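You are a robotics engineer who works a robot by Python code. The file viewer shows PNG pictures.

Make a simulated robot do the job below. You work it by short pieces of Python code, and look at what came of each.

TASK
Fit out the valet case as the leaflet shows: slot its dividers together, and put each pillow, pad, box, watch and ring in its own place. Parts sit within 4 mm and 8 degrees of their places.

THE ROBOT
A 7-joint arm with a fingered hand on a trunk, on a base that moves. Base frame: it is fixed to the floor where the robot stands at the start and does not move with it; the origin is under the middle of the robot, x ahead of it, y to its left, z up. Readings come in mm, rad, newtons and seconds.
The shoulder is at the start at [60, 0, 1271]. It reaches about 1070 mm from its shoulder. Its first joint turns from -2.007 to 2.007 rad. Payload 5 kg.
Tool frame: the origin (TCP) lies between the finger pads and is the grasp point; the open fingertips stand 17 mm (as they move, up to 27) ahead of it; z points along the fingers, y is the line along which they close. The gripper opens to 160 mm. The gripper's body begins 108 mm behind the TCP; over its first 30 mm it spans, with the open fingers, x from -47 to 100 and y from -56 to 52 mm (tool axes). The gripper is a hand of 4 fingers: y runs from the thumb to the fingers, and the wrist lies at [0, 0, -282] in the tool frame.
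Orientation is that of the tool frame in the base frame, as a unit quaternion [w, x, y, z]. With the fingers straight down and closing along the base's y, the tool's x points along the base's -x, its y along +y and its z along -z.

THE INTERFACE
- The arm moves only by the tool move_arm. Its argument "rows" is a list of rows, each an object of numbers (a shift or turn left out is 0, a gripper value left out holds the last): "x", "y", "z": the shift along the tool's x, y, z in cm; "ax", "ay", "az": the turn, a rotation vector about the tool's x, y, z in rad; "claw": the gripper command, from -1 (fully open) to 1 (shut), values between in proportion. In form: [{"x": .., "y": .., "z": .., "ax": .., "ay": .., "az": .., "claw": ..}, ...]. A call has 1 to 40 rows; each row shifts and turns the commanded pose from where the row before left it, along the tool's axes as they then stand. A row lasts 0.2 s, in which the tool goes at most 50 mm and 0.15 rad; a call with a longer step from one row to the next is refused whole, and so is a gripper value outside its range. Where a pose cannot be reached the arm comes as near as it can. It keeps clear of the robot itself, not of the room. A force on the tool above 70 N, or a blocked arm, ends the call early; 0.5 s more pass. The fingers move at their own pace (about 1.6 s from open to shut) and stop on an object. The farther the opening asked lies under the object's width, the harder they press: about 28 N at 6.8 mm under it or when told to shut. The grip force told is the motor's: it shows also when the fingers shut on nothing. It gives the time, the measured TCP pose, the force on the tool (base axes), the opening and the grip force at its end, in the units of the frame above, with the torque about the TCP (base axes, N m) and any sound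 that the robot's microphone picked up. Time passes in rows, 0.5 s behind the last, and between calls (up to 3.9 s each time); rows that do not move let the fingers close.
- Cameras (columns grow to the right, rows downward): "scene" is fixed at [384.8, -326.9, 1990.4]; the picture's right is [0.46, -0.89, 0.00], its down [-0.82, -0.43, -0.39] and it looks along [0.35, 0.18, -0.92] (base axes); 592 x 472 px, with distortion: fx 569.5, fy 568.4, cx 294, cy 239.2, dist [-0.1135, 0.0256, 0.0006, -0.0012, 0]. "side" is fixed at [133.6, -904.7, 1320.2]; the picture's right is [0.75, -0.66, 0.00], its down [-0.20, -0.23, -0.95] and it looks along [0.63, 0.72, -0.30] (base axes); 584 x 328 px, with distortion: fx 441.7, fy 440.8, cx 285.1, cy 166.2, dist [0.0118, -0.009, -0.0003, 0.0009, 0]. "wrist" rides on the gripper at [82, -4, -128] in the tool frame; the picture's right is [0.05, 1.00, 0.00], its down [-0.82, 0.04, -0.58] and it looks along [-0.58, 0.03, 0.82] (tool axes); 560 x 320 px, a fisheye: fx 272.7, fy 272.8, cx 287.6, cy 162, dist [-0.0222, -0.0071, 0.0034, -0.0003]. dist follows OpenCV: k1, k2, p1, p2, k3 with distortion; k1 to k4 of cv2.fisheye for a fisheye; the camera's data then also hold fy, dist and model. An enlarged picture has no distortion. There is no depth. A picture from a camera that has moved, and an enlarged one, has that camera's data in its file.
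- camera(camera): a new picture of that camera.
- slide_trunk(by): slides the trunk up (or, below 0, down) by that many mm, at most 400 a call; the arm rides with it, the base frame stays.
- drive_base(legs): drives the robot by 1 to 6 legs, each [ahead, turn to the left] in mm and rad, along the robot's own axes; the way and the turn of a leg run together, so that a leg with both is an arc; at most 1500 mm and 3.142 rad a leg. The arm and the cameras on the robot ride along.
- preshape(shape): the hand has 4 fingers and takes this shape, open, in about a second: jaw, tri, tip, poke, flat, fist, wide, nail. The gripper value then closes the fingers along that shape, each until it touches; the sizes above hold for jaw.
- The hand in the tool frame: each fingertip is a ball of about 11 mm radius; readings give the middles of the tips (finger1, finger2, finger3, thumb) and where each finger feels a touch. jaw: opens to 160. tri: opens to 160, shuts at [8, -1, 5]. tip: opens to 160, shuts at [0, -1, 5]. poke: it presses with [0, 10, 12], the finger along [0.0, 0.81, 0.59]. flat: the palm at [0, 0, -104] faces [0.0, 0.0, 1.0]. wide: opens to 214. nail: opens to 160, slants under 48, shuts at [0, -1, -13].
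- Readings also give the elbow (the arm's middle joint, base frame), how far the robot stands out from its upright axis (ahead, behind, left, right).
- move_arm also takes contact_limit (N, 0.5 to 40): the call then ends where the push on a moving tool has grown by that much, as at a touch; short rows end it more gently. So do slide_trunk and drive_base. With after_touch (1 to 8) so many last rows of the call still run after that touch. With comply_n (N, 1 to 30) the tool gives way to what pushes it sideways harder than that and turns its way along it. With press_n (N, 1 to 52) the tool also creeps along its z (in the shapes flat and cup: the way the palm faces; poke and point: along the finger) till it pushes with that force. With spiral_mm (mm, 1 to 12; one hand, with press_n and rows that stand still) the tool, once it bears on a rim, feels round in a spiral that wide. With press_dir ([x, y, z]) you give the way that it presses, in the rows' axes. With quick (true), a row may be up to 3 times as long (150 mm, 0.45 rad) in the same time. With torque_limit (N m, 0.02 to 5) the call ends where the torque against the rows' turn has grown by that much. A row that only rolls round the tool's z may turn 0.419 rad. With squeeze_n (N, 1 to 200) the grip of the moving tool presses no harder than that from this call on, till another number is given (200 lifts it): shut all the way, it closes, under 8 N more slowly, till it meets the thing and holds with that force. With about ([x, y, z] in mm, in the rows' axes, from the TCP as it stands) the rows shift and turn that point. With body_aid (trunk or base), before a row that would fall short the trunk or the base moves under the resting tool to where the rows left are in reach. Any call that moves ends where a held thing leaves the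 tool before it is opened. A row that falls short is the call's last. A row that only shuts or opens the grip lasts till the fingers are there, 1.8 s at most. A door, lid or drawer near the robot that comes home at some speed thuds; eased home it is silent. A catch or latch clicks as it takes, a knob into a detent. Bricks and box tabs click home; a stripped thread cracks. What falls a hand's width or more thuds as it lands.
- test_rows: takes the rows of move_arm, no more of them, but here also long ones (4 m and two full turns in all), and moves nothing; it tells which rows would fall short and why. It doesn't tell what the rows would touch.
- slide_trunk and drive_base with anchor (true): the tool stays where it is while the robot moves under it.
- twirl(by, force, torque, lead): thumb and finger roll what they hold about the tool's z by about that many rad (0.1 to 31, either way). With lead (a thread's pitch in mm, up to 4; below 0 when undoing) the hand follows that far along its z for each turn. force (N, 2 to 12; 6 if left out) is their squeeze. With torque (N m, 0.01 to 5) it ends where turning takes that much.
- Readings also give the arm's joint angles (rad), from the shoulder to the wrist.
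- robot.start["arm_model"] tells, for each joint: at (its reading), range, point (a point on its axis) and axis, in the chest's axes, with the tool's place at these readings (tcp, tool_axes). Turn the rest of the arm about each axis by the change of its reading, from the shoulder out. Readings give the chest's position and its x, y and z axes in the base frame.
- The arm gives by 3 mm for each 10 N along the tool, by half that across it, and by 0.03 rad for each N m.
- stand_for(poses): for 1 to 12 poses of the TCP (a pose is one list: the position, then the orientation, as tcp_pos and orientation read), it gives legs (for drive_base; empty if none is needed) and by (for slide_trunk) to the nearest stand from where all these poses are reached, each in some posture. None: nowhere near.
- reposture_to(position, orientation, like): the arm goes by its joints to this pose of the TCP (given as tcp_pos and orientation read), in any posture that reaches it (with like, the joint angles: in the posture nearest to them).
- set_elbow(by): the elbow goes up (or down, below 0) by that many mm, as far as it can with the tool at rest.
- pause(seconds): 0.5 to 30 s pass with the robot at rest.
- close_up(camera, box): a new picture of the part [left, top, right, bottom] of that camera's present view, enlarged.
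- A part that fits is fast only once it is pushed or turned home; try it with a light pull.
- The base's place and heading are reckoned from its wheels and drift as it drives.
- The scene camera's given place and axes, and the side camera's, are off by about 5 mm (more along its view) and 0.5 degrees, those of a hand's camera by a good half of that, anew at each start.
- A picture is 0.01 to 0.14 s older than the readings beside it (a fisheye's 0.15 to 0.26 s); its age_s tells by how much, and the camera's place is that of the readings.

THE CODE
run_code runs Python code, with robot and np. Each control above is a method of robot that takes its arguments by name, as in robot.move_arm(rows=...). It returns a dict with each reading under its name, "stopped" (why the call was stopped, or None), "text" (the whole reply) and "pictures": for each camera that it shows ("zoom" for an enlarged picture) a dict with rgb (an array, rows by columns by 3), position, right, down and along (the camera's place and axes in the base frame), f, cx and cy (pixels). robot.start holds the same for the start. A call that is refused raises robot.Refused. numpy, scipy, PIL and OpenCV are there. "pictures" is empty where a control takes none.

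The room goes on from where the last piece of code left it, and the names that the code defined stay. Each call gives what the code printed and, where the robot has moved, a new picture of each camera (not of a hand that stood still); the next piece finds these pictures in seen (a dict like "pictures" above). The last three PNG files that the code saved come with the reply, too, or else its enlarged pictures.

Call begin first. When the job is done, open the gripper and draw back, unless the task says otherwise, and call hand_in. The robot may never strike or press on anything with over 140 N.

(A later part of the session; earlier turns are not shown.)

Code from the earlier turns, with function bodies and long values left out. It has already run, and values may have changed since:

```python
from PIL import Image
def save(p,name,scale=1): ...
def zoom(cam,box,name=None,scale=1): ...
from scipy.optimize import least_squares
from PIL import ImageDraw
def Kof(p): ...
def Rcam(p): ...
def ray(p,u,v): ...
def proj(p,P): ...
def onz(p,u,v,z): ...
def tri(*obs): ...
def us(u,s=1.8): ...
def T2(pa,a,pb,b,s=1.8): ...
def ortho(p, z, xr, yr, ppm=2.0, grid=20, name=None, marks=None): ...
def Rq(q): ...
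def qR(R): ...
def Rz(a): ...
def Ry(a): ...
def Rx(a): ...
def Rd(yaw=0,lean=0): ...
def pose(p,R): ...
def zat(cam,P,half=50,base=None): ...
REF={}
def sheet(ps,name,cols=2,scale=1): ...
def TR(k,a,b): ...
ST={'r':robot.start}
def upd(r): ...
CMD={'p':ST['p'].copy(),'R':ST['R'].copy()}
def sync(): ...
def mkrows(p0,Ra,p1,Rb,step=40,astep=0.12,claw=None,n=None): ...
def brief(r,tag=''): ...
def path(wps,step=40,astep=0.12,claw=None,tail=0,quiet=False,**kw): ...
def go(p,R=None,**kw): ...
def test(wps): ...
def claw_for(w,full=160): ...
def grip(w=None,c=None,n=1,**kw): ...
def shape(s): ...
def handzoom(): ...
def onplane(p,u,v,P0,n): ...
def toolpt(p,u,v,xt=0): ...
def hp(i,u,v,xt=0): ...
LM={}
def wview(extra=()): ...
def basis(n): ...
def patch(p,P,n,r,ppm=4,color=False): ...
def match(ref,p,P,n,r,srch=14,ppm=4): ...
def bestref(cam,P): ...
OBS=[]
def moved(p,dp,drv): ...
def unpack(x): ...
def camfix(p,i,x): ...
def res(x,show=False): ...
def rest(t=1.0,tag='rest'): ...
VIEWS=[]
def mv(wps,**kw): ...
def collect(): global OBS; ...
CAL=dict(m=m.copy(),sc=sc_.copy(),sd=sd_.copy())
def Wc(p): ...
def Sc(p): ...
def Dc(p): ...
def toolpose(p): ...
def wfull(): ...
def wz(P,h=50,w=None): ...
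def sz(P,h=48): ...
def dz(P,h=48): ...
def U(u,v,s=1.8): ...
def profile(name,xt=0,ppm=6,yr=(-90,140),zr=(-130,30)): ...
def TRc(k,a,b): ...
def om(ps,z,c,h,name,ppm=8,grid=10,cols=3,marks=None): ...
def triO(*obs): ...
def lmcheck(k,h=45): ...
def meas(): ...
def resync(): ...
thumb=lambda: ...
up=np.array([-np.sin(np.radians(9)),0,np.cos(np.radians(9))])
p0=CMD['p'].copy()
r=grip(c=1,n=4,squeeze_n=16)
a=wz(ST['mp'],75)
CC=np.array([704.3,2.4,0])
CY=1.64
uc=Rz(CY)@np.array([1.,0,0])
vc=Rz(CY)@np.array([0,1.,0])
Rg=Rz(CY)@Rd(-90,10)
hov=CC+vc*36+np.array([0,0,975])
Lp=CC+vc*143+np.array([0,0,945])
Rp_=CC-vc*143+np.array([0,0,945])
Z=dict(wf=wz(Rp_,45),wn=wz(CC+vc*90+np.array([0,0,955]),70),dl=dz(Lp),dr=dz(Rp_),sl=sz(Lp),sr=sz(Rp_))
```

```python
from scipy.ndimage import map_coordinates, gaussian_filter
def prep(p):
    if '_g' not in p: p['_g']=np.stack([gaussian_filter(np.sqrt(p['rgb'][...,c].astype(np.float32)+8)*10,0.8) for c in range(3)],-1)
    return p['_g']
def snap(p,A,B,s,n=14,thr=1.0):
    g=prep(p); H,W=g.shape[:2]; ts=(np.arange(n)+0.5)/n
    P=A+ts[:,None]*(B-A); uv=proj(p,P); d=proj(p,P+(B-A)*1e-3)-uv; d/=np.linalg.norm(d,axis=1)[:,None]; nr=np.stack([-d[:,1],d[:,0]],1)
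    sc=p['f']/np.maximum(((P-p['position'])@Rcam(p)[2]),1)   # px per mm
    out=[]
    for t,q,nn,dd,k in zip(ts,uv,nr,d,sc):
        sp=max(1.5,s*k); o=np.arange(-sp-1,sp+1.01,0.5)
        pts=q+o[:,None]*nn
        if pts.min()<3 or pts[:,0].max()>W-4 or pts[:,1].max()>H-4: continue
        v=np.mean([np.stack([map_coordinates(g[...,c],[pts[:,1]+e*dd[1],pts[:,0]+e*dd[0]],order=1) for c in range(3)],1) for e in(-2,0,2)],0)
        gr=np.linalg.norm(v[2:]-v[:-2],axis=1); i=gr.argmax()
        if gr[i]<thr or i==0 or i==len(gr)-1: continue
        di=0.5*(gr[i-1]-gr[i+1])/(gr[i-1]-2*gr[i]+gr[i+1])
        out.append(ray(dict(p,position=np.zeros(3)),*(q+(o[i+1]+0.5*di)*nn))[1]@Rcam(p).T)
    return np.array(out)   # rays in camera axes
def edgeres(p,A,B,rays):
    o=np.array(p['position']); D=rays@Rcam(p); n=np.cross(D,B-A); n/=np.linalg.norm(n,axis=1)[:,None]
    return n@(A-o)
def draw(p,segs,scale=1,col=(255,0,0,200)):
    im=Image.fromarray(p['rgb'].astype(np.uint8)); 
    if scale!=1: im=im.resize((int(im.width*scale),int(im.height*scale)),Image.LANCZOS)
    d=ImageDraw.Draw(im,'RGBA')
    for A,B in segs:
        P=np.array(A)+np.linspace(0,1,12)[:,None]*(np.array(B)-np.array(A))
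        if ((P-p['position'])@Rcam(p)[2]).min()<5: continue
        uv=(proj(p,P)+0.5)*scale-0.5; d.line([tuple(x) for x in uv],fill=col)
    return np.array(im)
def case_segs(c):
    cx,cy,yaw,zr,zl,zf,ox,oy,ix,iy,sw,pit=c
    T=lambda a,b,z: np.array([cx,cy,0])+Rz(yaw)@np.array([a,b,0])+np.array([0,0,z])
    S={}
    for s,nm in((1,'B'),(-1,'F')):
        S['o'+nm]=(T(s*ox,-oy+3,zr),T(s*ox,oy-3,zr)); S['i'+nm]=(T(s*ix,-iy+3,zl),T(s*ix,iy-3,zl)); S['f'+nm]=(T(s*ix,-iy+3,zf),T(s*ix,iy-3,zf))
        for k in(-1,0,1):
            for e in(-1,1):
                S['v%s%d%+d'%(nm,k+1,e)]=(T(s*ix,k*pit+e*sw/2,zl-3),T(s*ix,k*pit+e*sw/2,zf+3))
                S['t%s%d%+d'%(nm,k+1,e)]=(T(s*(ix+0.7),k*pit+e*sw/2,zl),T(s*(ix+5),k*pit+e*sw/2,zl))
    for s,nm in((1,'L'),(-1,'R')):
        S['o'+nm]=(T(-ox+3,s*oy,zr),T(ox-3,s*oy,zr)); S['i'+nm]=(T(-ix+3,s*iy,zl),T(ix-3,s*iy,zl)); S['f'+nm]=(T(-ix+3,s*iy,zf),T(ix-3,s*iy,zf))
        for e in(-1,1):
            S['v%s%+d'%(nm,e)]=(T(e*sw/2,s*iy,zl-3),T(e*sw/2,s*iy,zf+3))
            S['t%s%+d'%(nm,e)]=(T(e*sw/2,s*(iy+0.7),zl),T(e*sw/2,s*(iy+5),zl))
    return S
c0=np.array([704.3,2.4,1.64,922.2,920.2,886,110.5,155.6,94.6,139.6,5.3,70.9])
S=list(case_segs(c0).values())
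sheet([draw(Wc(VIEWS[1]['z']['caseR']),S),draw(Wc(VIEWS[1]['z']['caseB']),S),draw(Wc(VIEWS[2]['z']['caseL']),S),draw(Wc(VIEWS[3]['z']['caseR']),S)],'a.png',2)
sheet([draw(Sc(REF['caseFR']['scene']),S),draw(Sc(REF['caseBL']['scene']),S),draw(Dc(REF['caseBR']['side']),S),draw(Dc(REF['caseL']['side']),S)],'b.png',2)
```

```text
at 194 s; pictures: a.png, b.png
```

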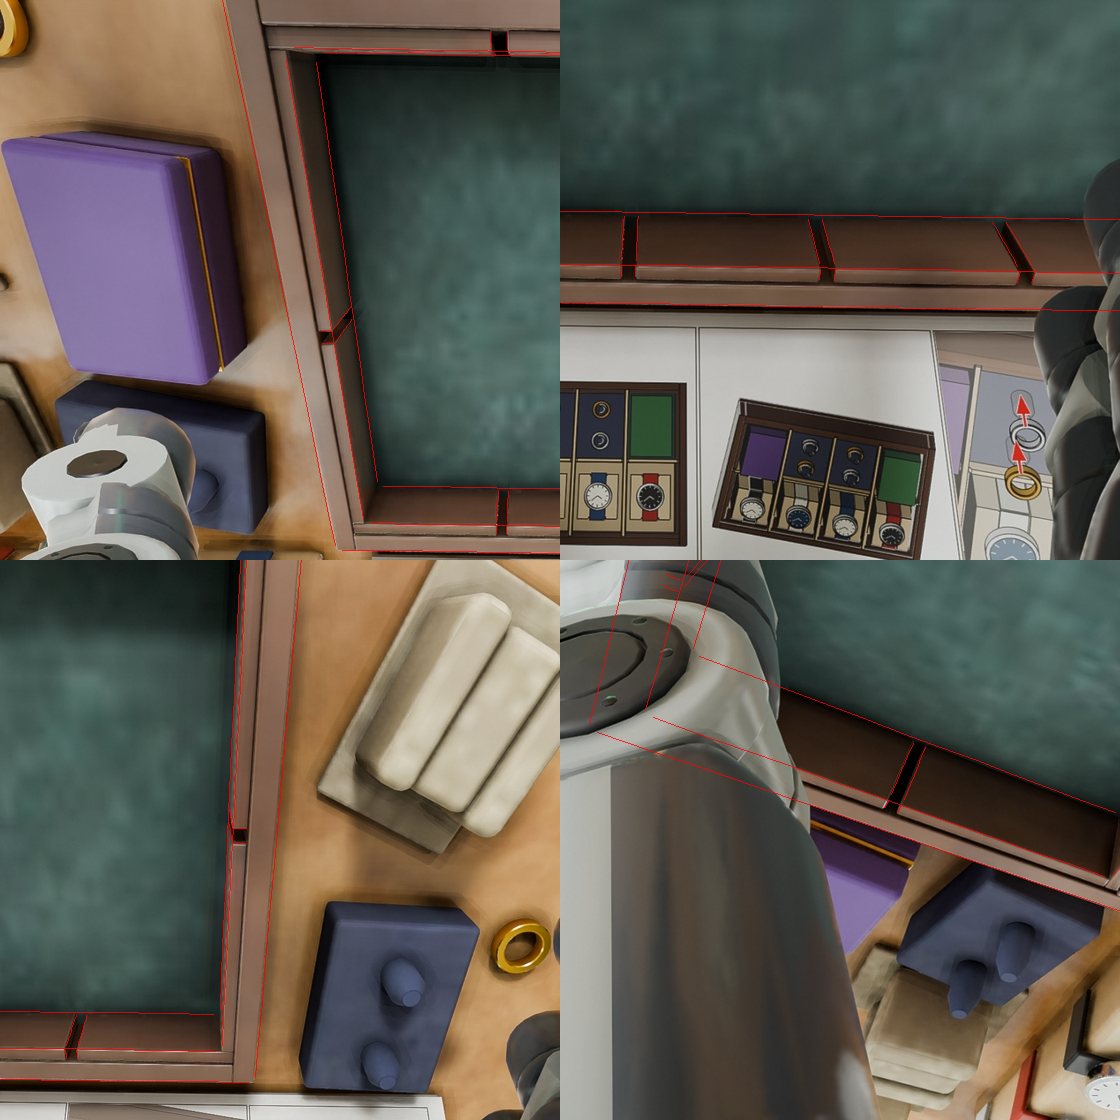

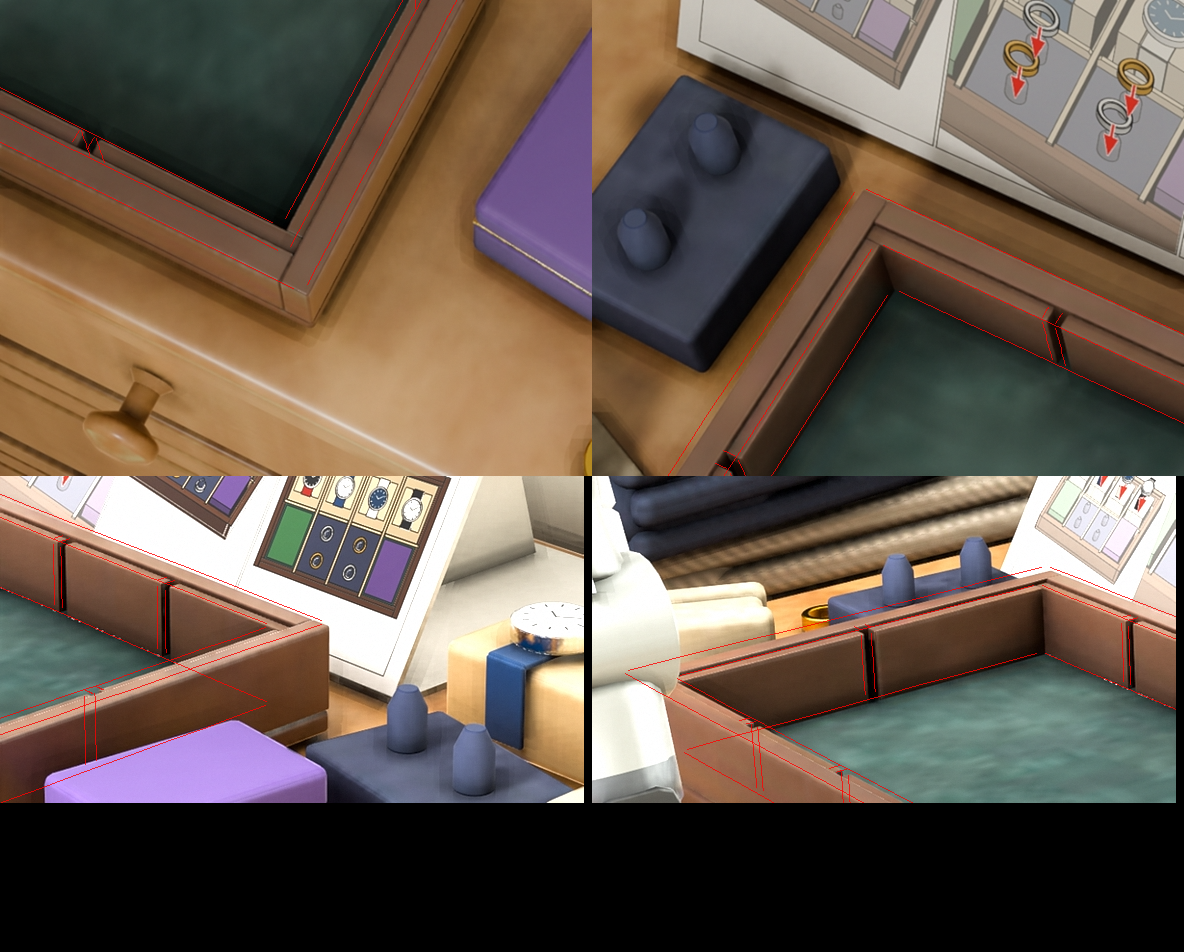

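```python
Tc=lambda a,b,z: CC+Rz(CY)@np.array([a,b,0.])+np.array([0,0,z])
picks=[('caseFR',Tc(-110.5,-155.6,922.2),(307,291),(273,641)),('caseBR',Tc(110.5,-155.6,922.2),(939,218),(921,623)),('caseBL',Tc(110.5,155.6,922.2),(274,190),(279,616)),('caseBL',Tc(94.6,139.6,886),(302,291),(275,697))]
CS=case_segs(c0)
def refit(cam,key,names,imgs):
    pts=[(REF[k][cam],P,np.array(a if cam=='scene' else b)%[592,476],0.5) for k,P,a,b in picks]
    pts+=[(p,LM[k]['P'],uv,0.5) for k,i,p,uv in OBS if i==cam]
    ed=[]
    def rs(x):
        out=[]
        for p,P,uv,sg in pts:
            o,d=ray(moved(p,x[:3],x[3:]/1000),*uv); e=P-o; out.append((e-d*(e@d))/sg)
        for p,nm,ra in ed: out.append(edgeres(moved(p,x[:3],x[3:]/1000),*CS[nm],ra)/0.7)
        return np.concatenate(out+[x/15])
    x=least_squares(rs,CAL[key],loss='soft_l1').x; print(cam,x)
    for s in (1.2,0.8):
        ed.clear()
        for k in imgs:
            p=REF[k][cam]; q=moved(p,x[:3],x[3:]/1000)
            for nm in CS:
                if any(nm.startswith(n) for n in names):
                    ra=snap(q,*CS[nm],s,n=20 if nm[0] in 'oif' else 4)
                    if len(ra): ed.append((p,nm,ra))
        x=least_squares(rs,x,loss='soft_l1').x
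    r=rs(x); print(cam,x,'pts',np.linalg.norm(r[:3*len(pts)].reshape(-1,3),axis=1)*0.5,'edge rms',np.std(r[3*len(pts):-6])*0.7)
    CAL[key]=x
refit('scene','sc',['oB','oL','iR','iF','fB','fL','vB','vL','tF','tR'],['caseFR','caseBR','caseBL','caseFL','caseB','caseF','caseL','caseR'])
refit('side','sd',['oB','oL','fB','fL','vB','vL'],['caseBR','caseBL','caseB','caseL'])
sheet([draw(Sc(REF['caseFR']['scene']),S),draw(Sc(REF['caseBL']['scene']),S),draw(Dc(REF['caseBR']['side']),S),draw(Dc(REF['caseL']['side']),S)],'b.png',2)
print('FR bottom',TRc('caseFR',(312,325),(279,765)))
print('peg',TRc('pad1',(254,169),(265,561)),TRc('pad1',(365,247),(332,601)))
print('peg2',TRc('caseBL',(113,122),(205,582)),TRc('caseBL',(42,217),(125,599)))
```

```text
scene [  4.12   9.59  -4.39 -12.66  -1.91   5.09]
scene [  9.47  10.19  -4.48 -12.51   2.2    6.22] pts [1.46 0.39 1.82 0.74 1.37 1.14 1.09 0.85 1.19 1.36 1.35 1.35] edge rms 0.26838360375388826
side [-0.48  6.18 -0.65 -5.57 -3.82 -7.59]
side [-3.09  5.71  3.8  -6.54 -1.11 -9.16] pts [1.9  0.5  1.67 0.68 1.46 1.6  0.67 0.38 0.3  0.52] edge rms 0.42091960676375967
FR bottom (array([ 599.01, -154.6 ,  874.32]), [0.9, 0.9])
peg (array([ 795.33, -221.  ,  923.67]), [0.3, 0.3]) (array([ 788.18, -264.3 ,  923.42]), [0.4, 0.4])
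peg2 (array([805.45, 222.08, 924.62]), [0.3, 0.3]) (array([761.35, 223.19, 924.66]), [0.5, 0.5])
at 194 s; pictures: b.png
```

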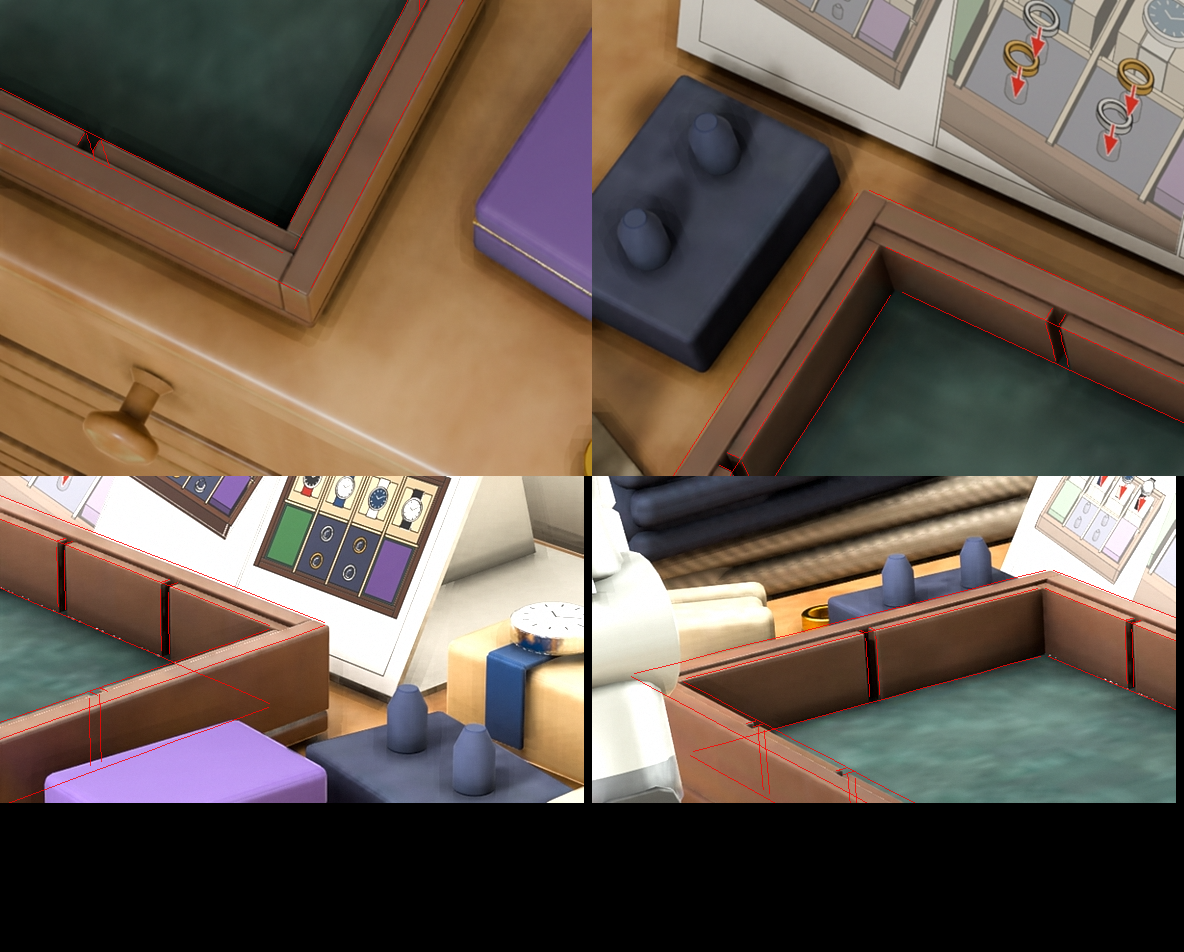

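```python
Z=dict(wf=Z['wf'],wn=Z['wn'],dl=dz(Lp),dr=dz(Rp_),sr=sz(Rp_),sc=sz(CC+np.array([0,-30,960])))
def plate_segs(x,L=288,H=34,notch=(-70.9,0,70.9),top=True):
    # frame: a = thickness (u), b = length (v), z up; origin at the bottom middle
    R=Rz(x[5])@Ry(x[4])@Rx(x[3]); T=lambda a,b,z: np.array(x[:3])+R@np.array([a,b,z]); t=2.0
    S={}
    for s,nm in((-1,'f'),(1,'b')):
        S['t'+nm]=(T(s*t,-L/2+3,H),T(s*t,L/2-3,H)); S['b'+nm]=(T(s*t,-L/2+3,0),T(s*t,L/2-3,0))
        S['r'+nm]=(T(s*t,-L/2,H/2),T(s*t,-L/2,H-3)); S['l'+nm]=(T(s*t,L/2,H/2),T(s*t,L/2,H-3))
        for i,b in enumerate(notch):
            for e in(-1,1):
                z0,z1=(H/2+2,H-3) if top else (3,H/2-2)
                S['n%s%d%+d'%(nm,i,e)]=(T(s*t,b+e*2.5,z0),T(s*t,b+e*2.5,z1))
    return S
xp=np.array([704,-1,946,0,0,1.9])
def showplate(xp,Z,keys,name,cols=2,**kw):
    sheet([draw(Z[k],list(plate_segs(xp,**kw).values())) for k in keys],name,cols)
showplate(xp,Z,['wf','wn'],'a.png'); showplate(xp,Z,['sc','sr','dl','dr'],'b.png')
```

```text
at 194 s; pictures: a.png, b.png
```

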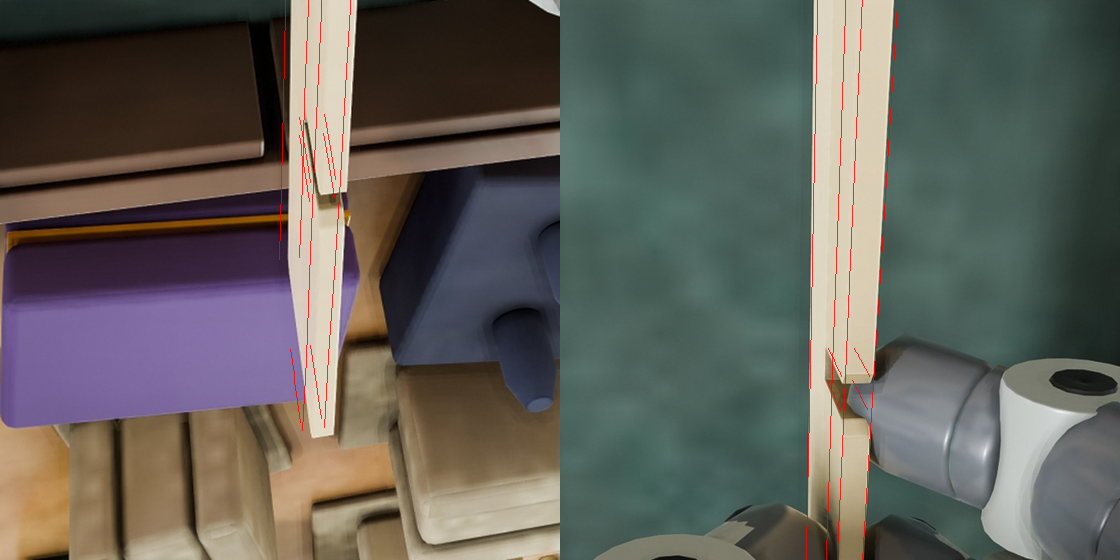

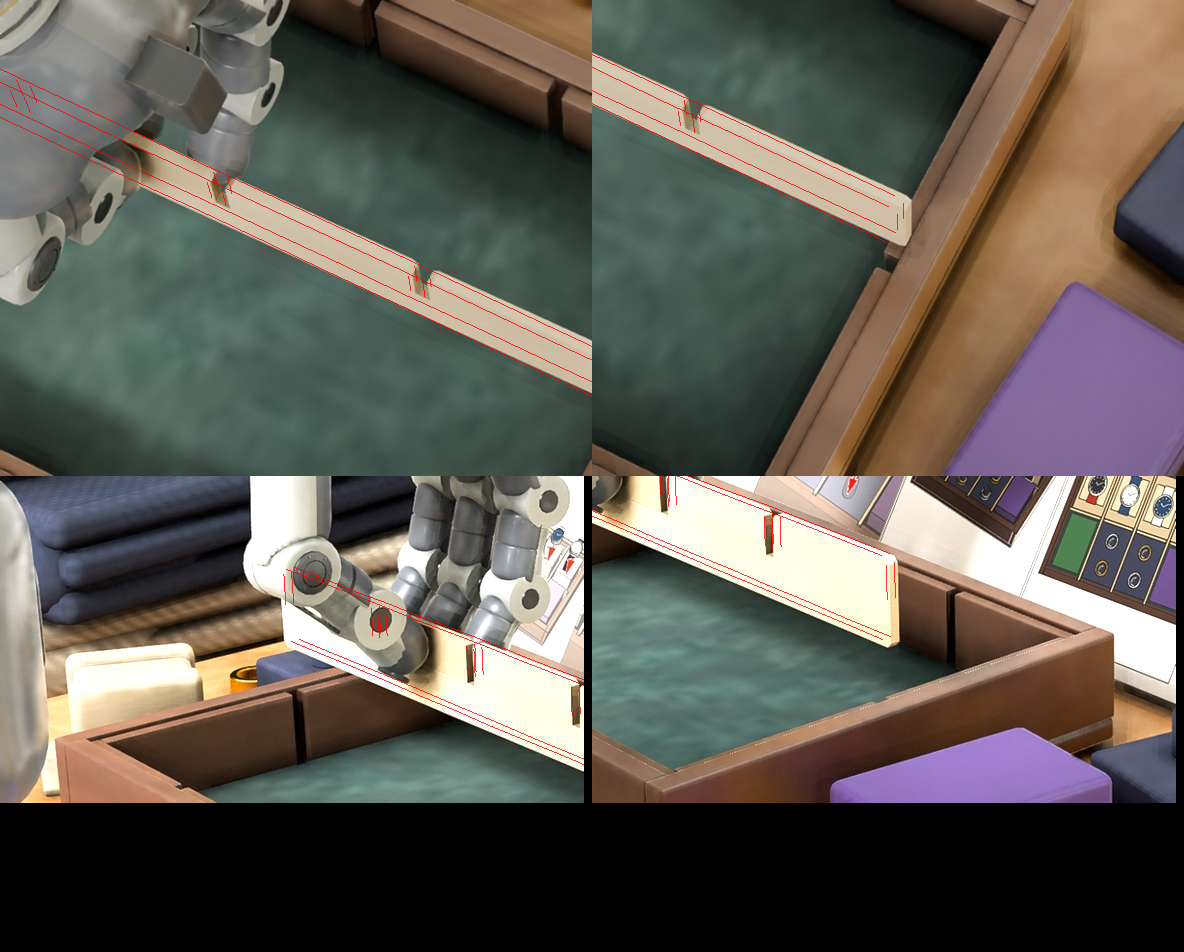

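```python
def fitmodel(segfn,x0,sig,spec,Z,ss=(2.5,1.5,0.8),camsig=None,ref=None):
    # spec: {img:[(name,t0,t1),...]} ; every wrist image shares one pose correction; ref: fixed segments
    x=np.concatenate([x0,np.zeros(6)]); n=len(x0); ed=[]
    def cam(k,x): return moved(Z[k],x[n:n+3],x[n+3:]/1000) if k[0]=='w' else Z[k]
    def seg(S,nm,t0,t1):
        A,B=S[nm] if nm in S else ref[nm]; return A+t0*(B-A),A+t1*(B-A)
    def rs(x,split=False):
        S=segfn(x[:n]); out=[edgeres(cam(k,x),*seg(S,*e),ra)/(0.2 if k[0]=='w' else 0.35) for k,e,ra in ed]
        if split: return out
        return np.concatenate(out+[(x[:n]-x0)/sig,x[n:n+3]/0.7,x[n+3:]/1.5])
    for k in spec: prep(Z[k])
    for s in ss:
        ed.clear(); S=segfn(x[:n])
        for k,es in spec.items():
            for e in es:
                e=(e,0,1) if isinstance(e,str) else e
                A,B=seg(S,*e); ra=snap(cam(k,x),A,B,s,n=int(min(24,max(5,np.linalg.norm(B-A)/4))),thr=2)
                if len(ra): ed.append((k,e,ra))
        x=least_squares(rs,x,loss='cauchy',f_scale=1.5).x
    print('fit',x[:n],'wcam',x[n:])
    print('  ',[(k,e[0],len(r),round(float(np.median(r))*(0.2 if k[0]=='w' else 0.35),2)) for (k,e,_),r in zip(ed,rs(x,True))])
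    return x[:n],{k:cam(k,x) for k in Z}
spec={'wf':[('bf',0,0.3),('tb',0,0.2),'vR-1',('fR',0.2,0.48),('fR',0.6,0.9),('oR',0.3,0.48),('oR',0.6,0.8)],'wn':[('bf',0.68,1),('tb',0.78,1)],
 'sc':[('bf',0,0.55),('tb',0,0.42)],'sr':[('bf',0,0.4),('tb',0,0.4),'rf'],'dl':[('bf',0.75,1),('bf',0.2,0.5),('tb',0.2,0.4)],'dr':[('bf',0,0.5),('tb',0,0.4),'rb']}
segfn=lambda x: plate_segs(x[:6],L=x[6],H=x[7])
xp,Zc=fitmodel(segfn,np.array([705,-2,945,0,0,2.3,288,34.5]),np.array([3,3,3,2,3,1,1,1]),spec,Z,ref=CS)
kw=dict(L=xp[6],H=xp[7])
showplate(xp,Zc,['wf','wn'],'a.png',**kw); showplate(xp,Zc,['sc','sr','dl','dr'],'b.png',**kw)
```

```text
fit [704.53  -0.33 942.68   0.09   0.24   2.4  287.92  36.39] wcam [ 0.2   1.35  0.7   0.27  3.56 -0.13]
   [('wf', 'bf', 18, 0.04), ('wf', 'tb', 14, 0.03), ('wf', 'vR-1', 7, -0.1), ('wf', 'fR', 12, -0.0), ('wf', 'oR', 9, -0.03), ('wf', 'oR', 10, 0.04), ('wn', 'bf', 16, -0.03), ('wn', 'tb', 9, 0.04), ('sc', 'bf', 22, 0.0), ('sc', 'tb', 21, -0.02), ('sr', 'bf', 22, -0.04), ('sr', 'tb', 21, -0.05), ('dl', 'bf', 17, -0.03), ('dl', 'bf', 18, 0.06), ('dl', 'tb', 9, 0.04), ('dr', 'bf', 24, -0.02), ('dr', 'tb', 23, -0.02), ('dr', 'rb', 5, 0.01)]
at 194 s; pictures: a.png, b.png
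```

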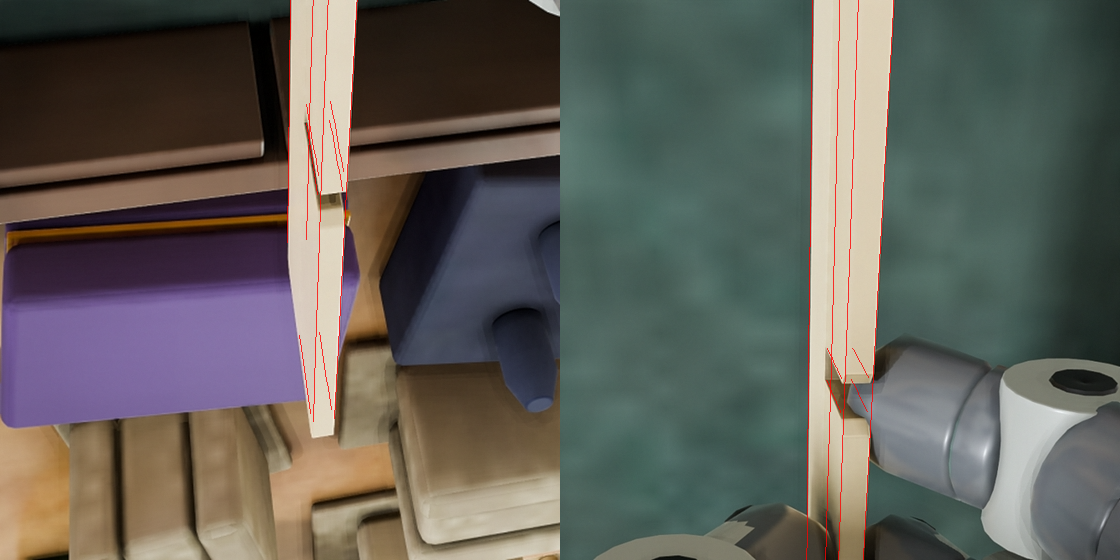

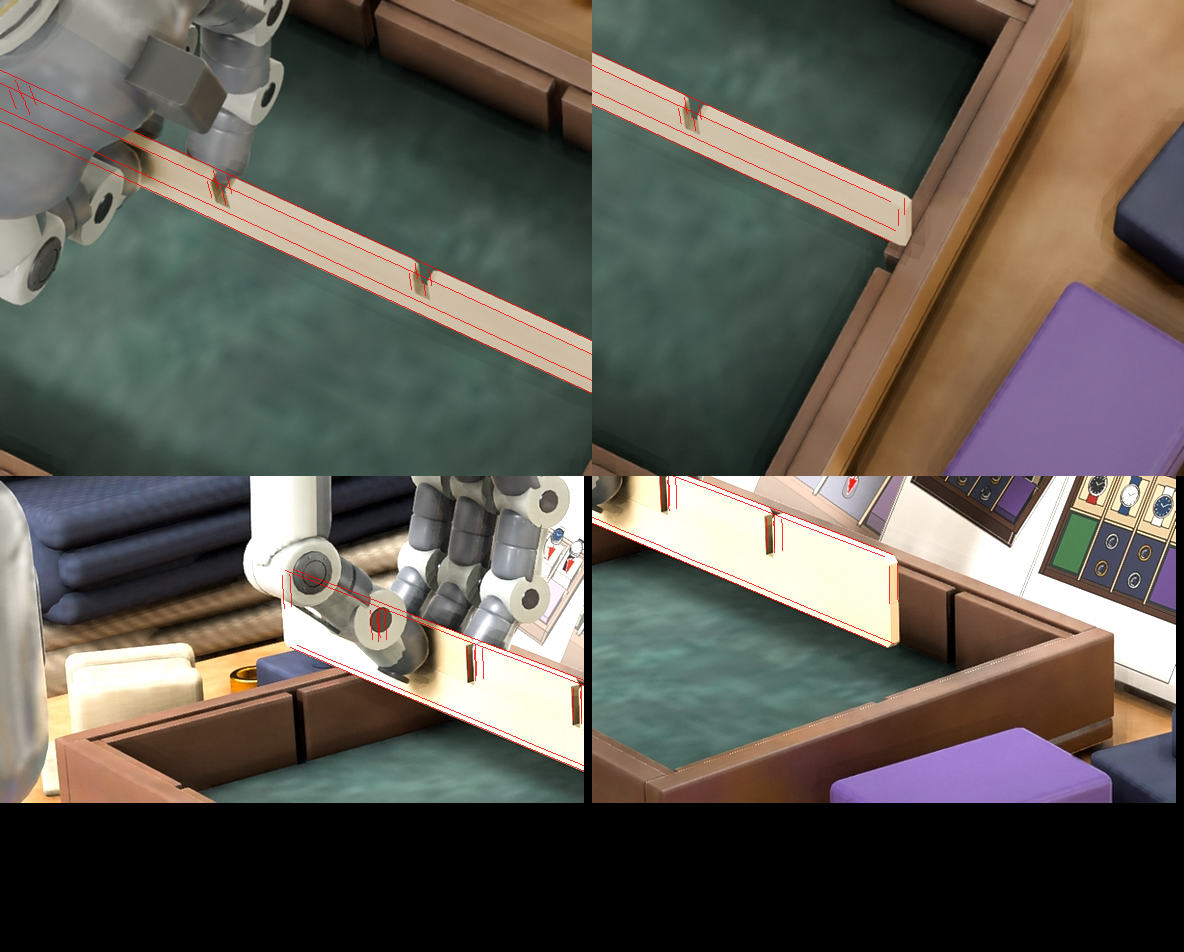

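```python
def plate_segs(x,L=288,H=36,notch=(-70.9,0,70.9),top=True):
    R=Rz(x[5])@Ry(x[4])@Rx(x[3]); T=lambda a,b,z: np.array(x[:3])+R@np.array([a,b,z]); t=2.0
    S={}
    for s,nm in((-1,'f'),(1,'b')):
        S['t'+nm]=(T(s*t,-L/2+3,H),T(s*t,L/2-3,H)); S['b'+nm]=(T(s*t,-L/2+3,0),T(s*t,L/2-3,0))
        S['r'+nm]=(T(s*t,-L/2,3),T(s*t,-L/2,H-3)); S['l'+nm]=(T(s*t,L/2,3),T(s*t,L/2,H-3))
        for i,b in enumerate(notch):
            for e in(-1,1):
                z0,z1=(H/2+2,H-3) if top else (3,H/2-2)
                S['n%s%d%+d'%(nm,i,e)]=(T(s*t,b+e*2.5,z0),T(s*t,b+e*2.5,z1))
    return S
spec['sr']=[('bf',0,0.4),('tb',0,0.4),'rb']; spec['dl'].append(('lf',0,0.5))
xp,Zc=fitmodel(segfn,np.array([*xp[:6],290,36.3]),np.array([3,3,3,2,3,1,2,1]),spec,Z,ref=CS,ss=(1.8,1.2,0.8))
def correct(xp,goal,step=5,**kw):
    # move the held thing from pose xp (x,y,z,rx,ry,rz) to goal
    Ra=Rz(xp[5])@Ry(xp[4])@Rx(xp[3]); Rb=Rz(goal[5])@Ry(goal[4])@Rx(goal[3]); D=Rb@Ra.T
    p=np.array(goal[:3])+D@(CMD['p']-np.array(xp[:3]))
    return mv([(p,D@CMD['R'],step)],**kw)
correct(xp,[CC[0],CC[1],926.5,0,0,CY]); meas()
def shots():
    h=np.array([0,0,930])
    return dict(wf=wz(CC-vc*143+h,45),wn=wz(CC+vc*90+h,70),dl=dz(CC+vc*135+h),dr=dz(CC-vc*135+h),sr=sz(CC-vc*135+h),sc=sz(CC+h+np.array([0,-30,0])))
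Z=shots()
xp,Zc=fitmodel(segfn,np.array([CC[0],CC[1],926.5,0,0,CY,xp[6],xp[7]]),np.array([2,2,2,1,2,1,0.5,0.3]),spec,Z,ref=CS,ss=(1.8,1.2,0.8))
kw=dict(L=xp[6],H=xp[7])
sheet([Z['wf'],draw(Zc['wf'],list(plate_segs(xp,**kw).values())+list(CS.values()))],'a.png'); sheet([Z[k] for k in ('sc','sr','dl','dr')],'b.png')
```

```text
fit [704.48   0.76 942.69   0.09   0.24   2.4  290.54  36.4 ] wcam [ 0.2   1.36  0.72  0.29  3.56 -0.16]
   [('wf', 'bf', 18, 0.04), ('wf', 'tb', 14, 0.03), ('wf', 'vR-1', 7, -0.1), ('wf', 'fR', 12, -0.0), ('wf', 'oR', 9, -0.03), ('wf', 'oR', 10, 0.04), ('wn', 'bf', 16, -0.02), ('wn', 'tb', 9, 0.03), ('sc', 'bf', 22, -0.01), ('sc', 'tb', 20, -0.03), ('sr', 'bf', 22, -0.03), ('sr', 'tb', 21, -0.08), ('sr', 'rb', 5, -0.05), ('dl', 'bf', 16, -0.03), ('dl', 'bf', 18, 0.07), ('dl', 'tb', 9, 0.04), ('dl', 'lf', 5, 0.02), ('dr', 'bf', 24, -0.02), ('dr', 'tb', 23, -0.01), ('dr', 'rb', 7, 0.04)]
at p [702.3  37.5 957.8] err [-0.72  0.51 -1.32] rot [0.16 0.36 0.33] F [ 0.  -0.5 -0.5] M [0. 0. 0.] w 0.5 g 16.1 stop None
     ['mean force: [0.1, -0.08, -0.26]', 'touch: [[29.8, 0.8, 4.5], [0.1, 1.4, 5.4], [-29.9, 1.6, 5.3], [0.2, -2.9, 4.8]]']
fit [703.2    2.66 926.08   0.15   0.21   1.93 292.09  36.42] wcam [ 0.03  1.35  0.5   0.52  2.66 -1.03]
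   [('wf', 'bf', 18, 0.05), ('wf', 'tb', 14, 0.02), ('wf', 'vR-1', 7, -0.19), ('wf', 'fR', 12, -0.01), ('wf', 'fR', 12, -0.22), ('wf', 'oR', 9, -0.0), ('wf', 'oR', 9, 0.02), ('wn', 'bf', 16, -0.05), ('wn', 'tb', 9, 0.05), ('sc', 'bf', 23, -0.01), ('sc', 'tb', 22, -0.07), ('sr', 'bf', 24, -0.03), ('sr', 'tb', 22, -0.09), ('sr', 'rb', 7, -0.02), ('dl', 'bf', 17, -0.02), ('dl', 'bf', 20, 0.02), ('dl', 'tb', 10, 0.03), ('dl', 'lf', 5, 0.03), ('dr', 'bf', 24, -0.01), ('dr', 'tb', 23, 0.0)]
at 196 s; pictures: scene, wrist, side, a.png, b.png
```

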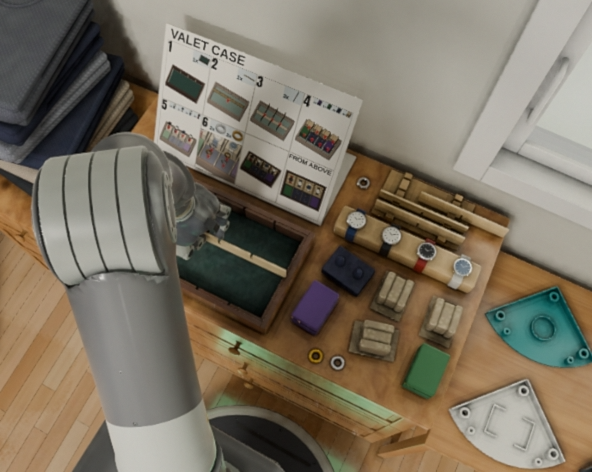

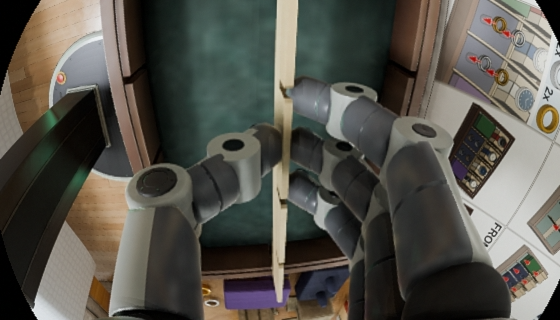

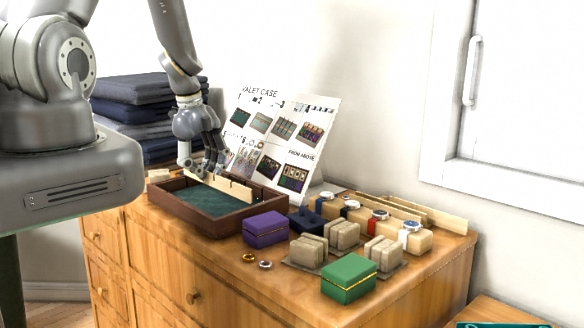

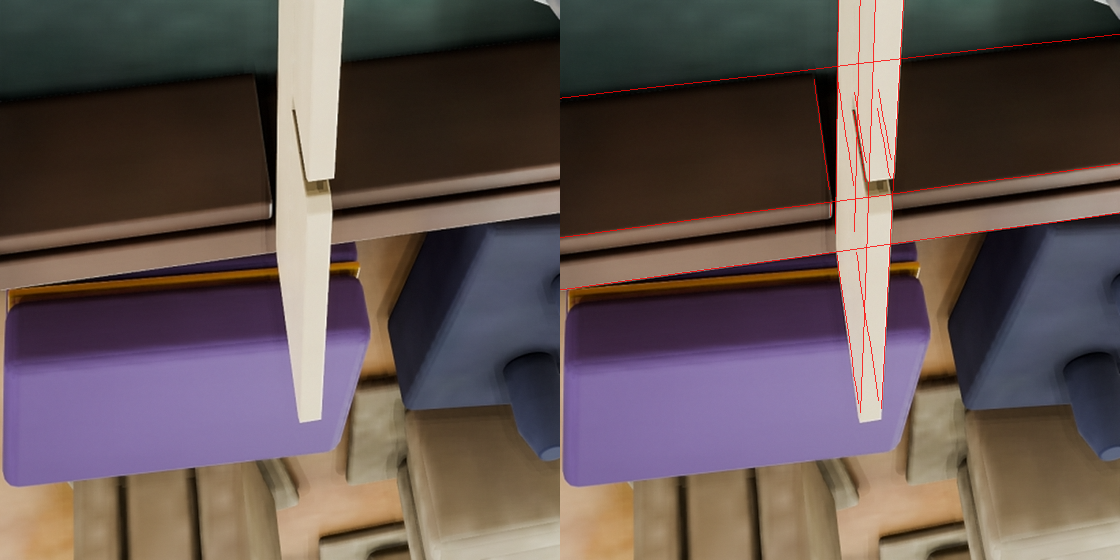

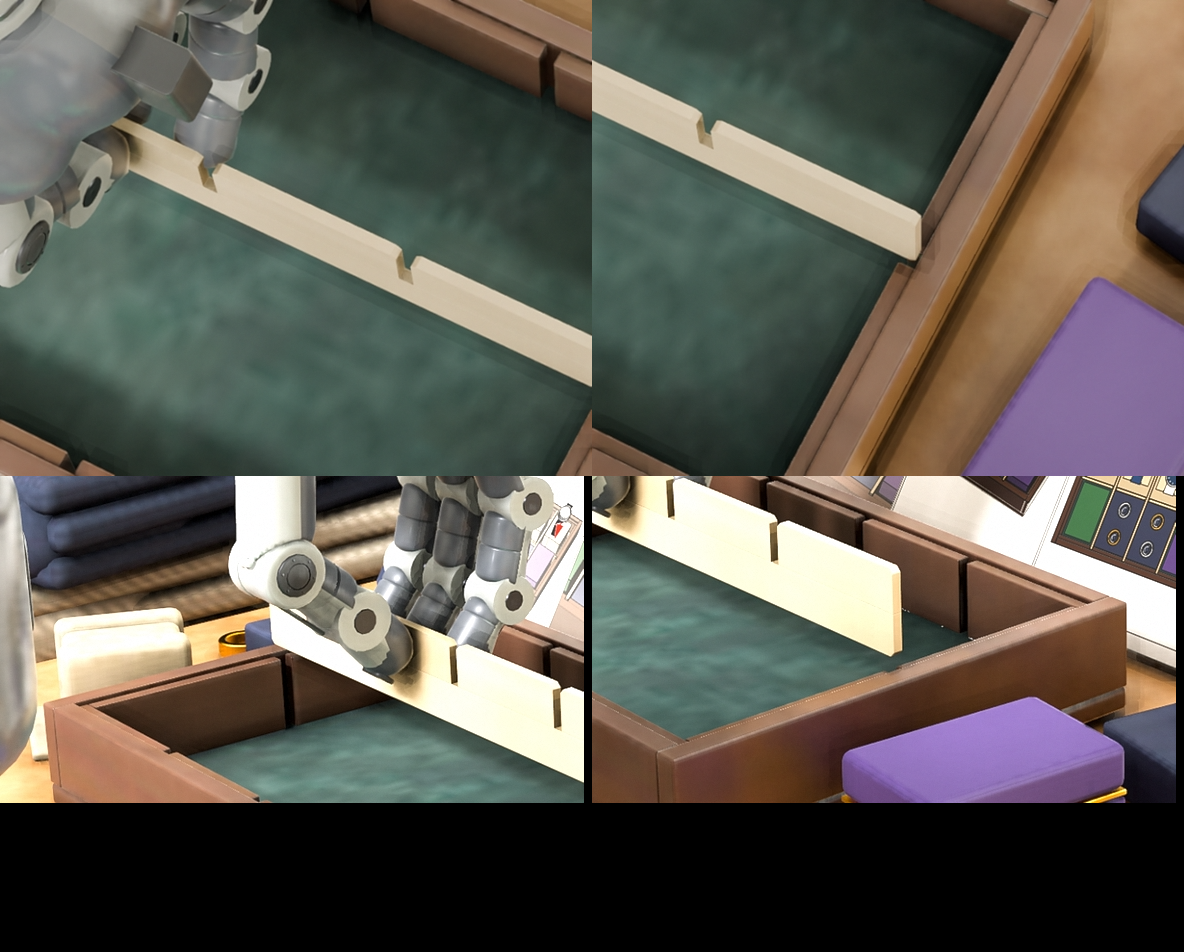

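```python
import io,contextlib
def quiet(f,*a,**k):
    b=io.StringIO()
    with contextlib.redirect_stdout(b): r=f(*a,**k)
    return r
def fitlong(z):
    global Z,Zc,xp
    meas(); Z=shots()
    xp,Zc=quiet(fitmodel,segfn,np.array([CC[0],CC[1],z,0,0,CY,290.8,36.4]),np.array([2,2,2,1,2,1,0.3,0.2]),spec,Z,ref=CS,ss=(1.8,1.2,0.8))
    d=xp[:3]-CC; da=np.radians(xp[5]-CY)*143
    print('plate',xp,'across L/R',round(d@uc-da,2),round(d@uc+da,2),'along',round(d@vc,2))
correct(xp,[CC[0],CC[1],924.5,0.1,0.2,CY]); fitlong(924.5)
sheet([Z[k] for k in ('sc','sr','dl','dr')],'b.png')
```

```text
at p [702.5  37.9 956.7] err [-1.78  1.13 -0.81] rot [0.1  0.37 0.05] F [ 0.  -0.2 -1.1] M [ 0.01 -0.01  0.  ] w 0.5 g 16.3 stop None
     ['mean force: [0.21, -0.12, -0.28]', 'touch: [[30.4, 0.8, 5.4], [-0.4, 1.0, 4.7], [-30.1, 1.8, 5.9], [0.3, -2.8, 5.2]]']
plate [703.64   3.51 923.95   0.12   0.23   1.37 290.69  36.41] across L/R 0.04 -1.29 along 1.13
at 198 s; pictures: scene, wrist, side, b.png
```

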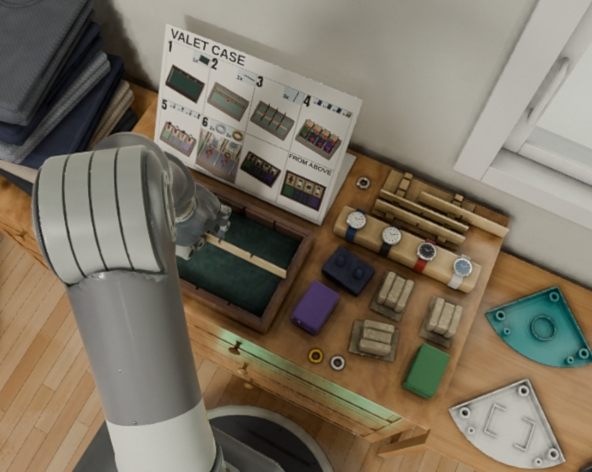

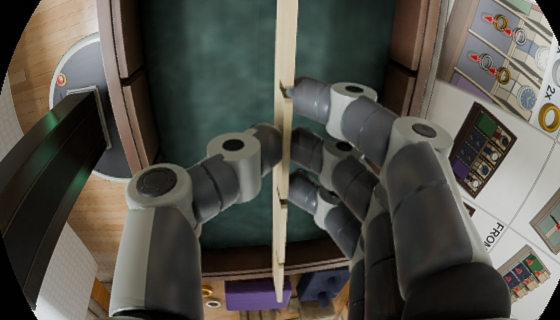

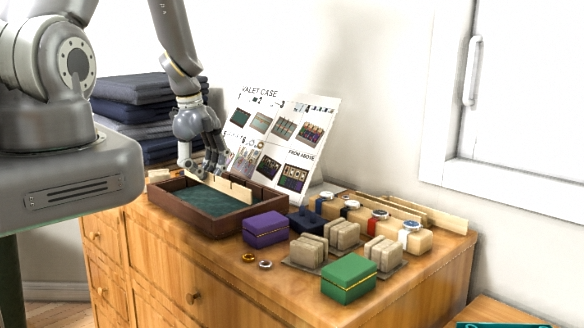

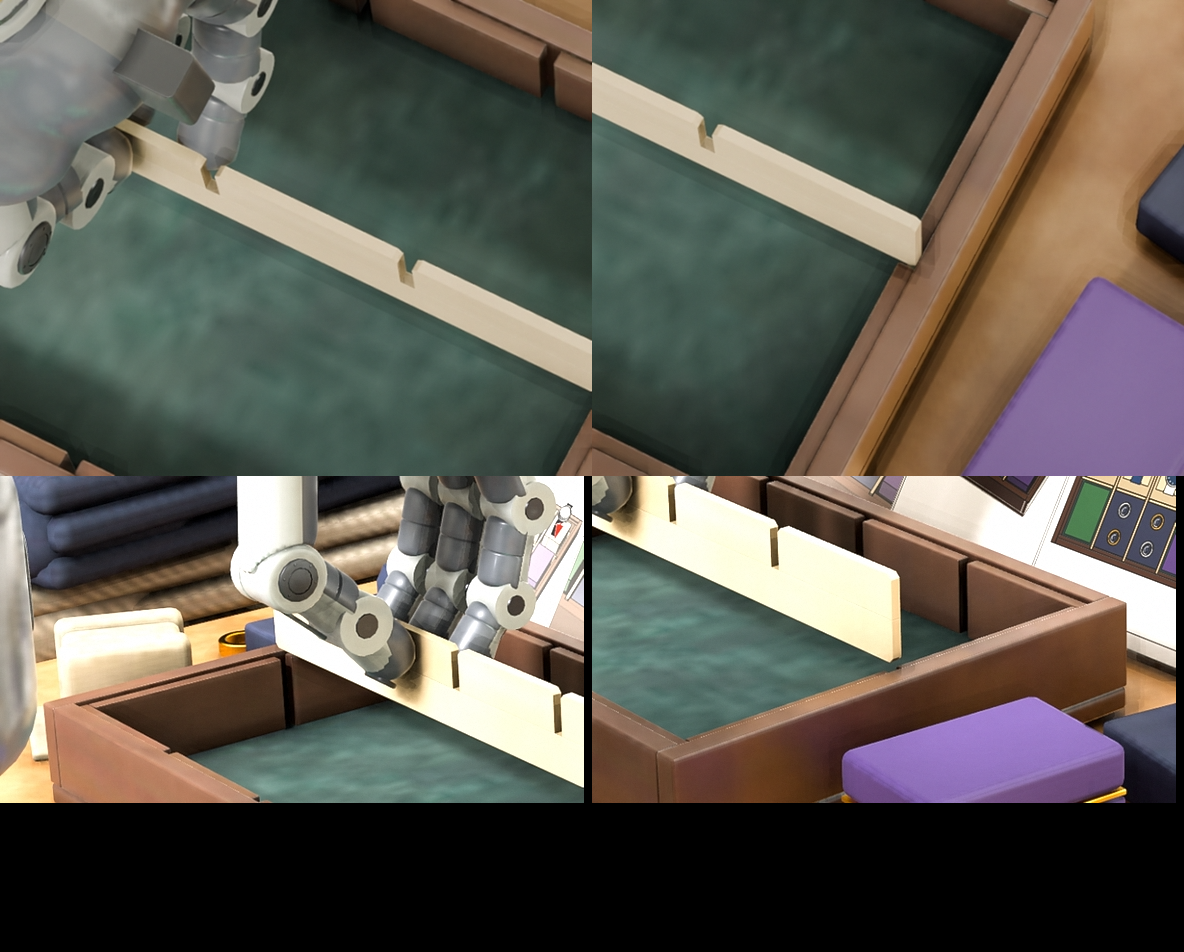

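```python
def goalpose(xp,goal):
    Ra=Rz(xp[5])@Ry(xp[4])@Rx(xp[3]); Rb=Rz(goal[5])@Ry(goal[4])@Rx(goal[3]); D=Rb@Ra.T
    return np.array(goal[:3])+D@(CMD['p']-np.array(xp[:3])),D@CMD['R']
p1,R1=goalpose(xp,[CC[0],CC[1],923,0.1,0.2,CY-0.05])
r=path([(p1,R1,1),(p1+np.array([0,0,-9]),R1,1)],contact_limit=2); rest()
fitlong(ST['p'][2]-33)
sheet([Z[k] for k in ('sc','sr','dl','dr')],'b.png')
```

```text
p [702.7  34.9 950.1] err [-2.1  -0.77  2.54] rot [-0.05  0.39 -0.18] F [0.5 1.3 0.2] M [-0.07 -0.02 -0.02] w 0.9 g 16.2 stop stopped in row 10: the force on the tool changed by as much as was asked; the commanded pose now lies on the row's line, as far along as the tool got
     ['touch: [[29.6, 1.2, 4.1], [0.0, 0.8, 5.4], [-29.7, 1.9, 3.7], [-0.4, -3.6, 5.1]]', "joints allow a turn about the tool's z of: [3.665, -4.363]", "stopped in row 10: the force on the tool changed by as much as was asked; the commanded pose now lies on the row's line, as far along as the tool got"]
rest p [702.7  35.  950. ] err [ 0.   0.1 -0.1] rot [0. 0. 0.] F [-0.1  0.   0.5] M [-0.06 -0.02  0.04] w 0.9 g 16.0 stop None
     ['mean force: [0.11, 0.24, 0.09]', 'touch: [[30.5, 0.8, 4.5], [-0.1, 0.8, 4.9], [-29.4, 2.0, 4.4], [-0.5, -3.0, 4.7]]']
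plate [703.93   1.4  918.44  -0.95   0.     1.12 290.62  36.41] across L/R 0.9 -1.7 along -0.99
at 201 s; pictures: scene, wrist, side, b.png
```

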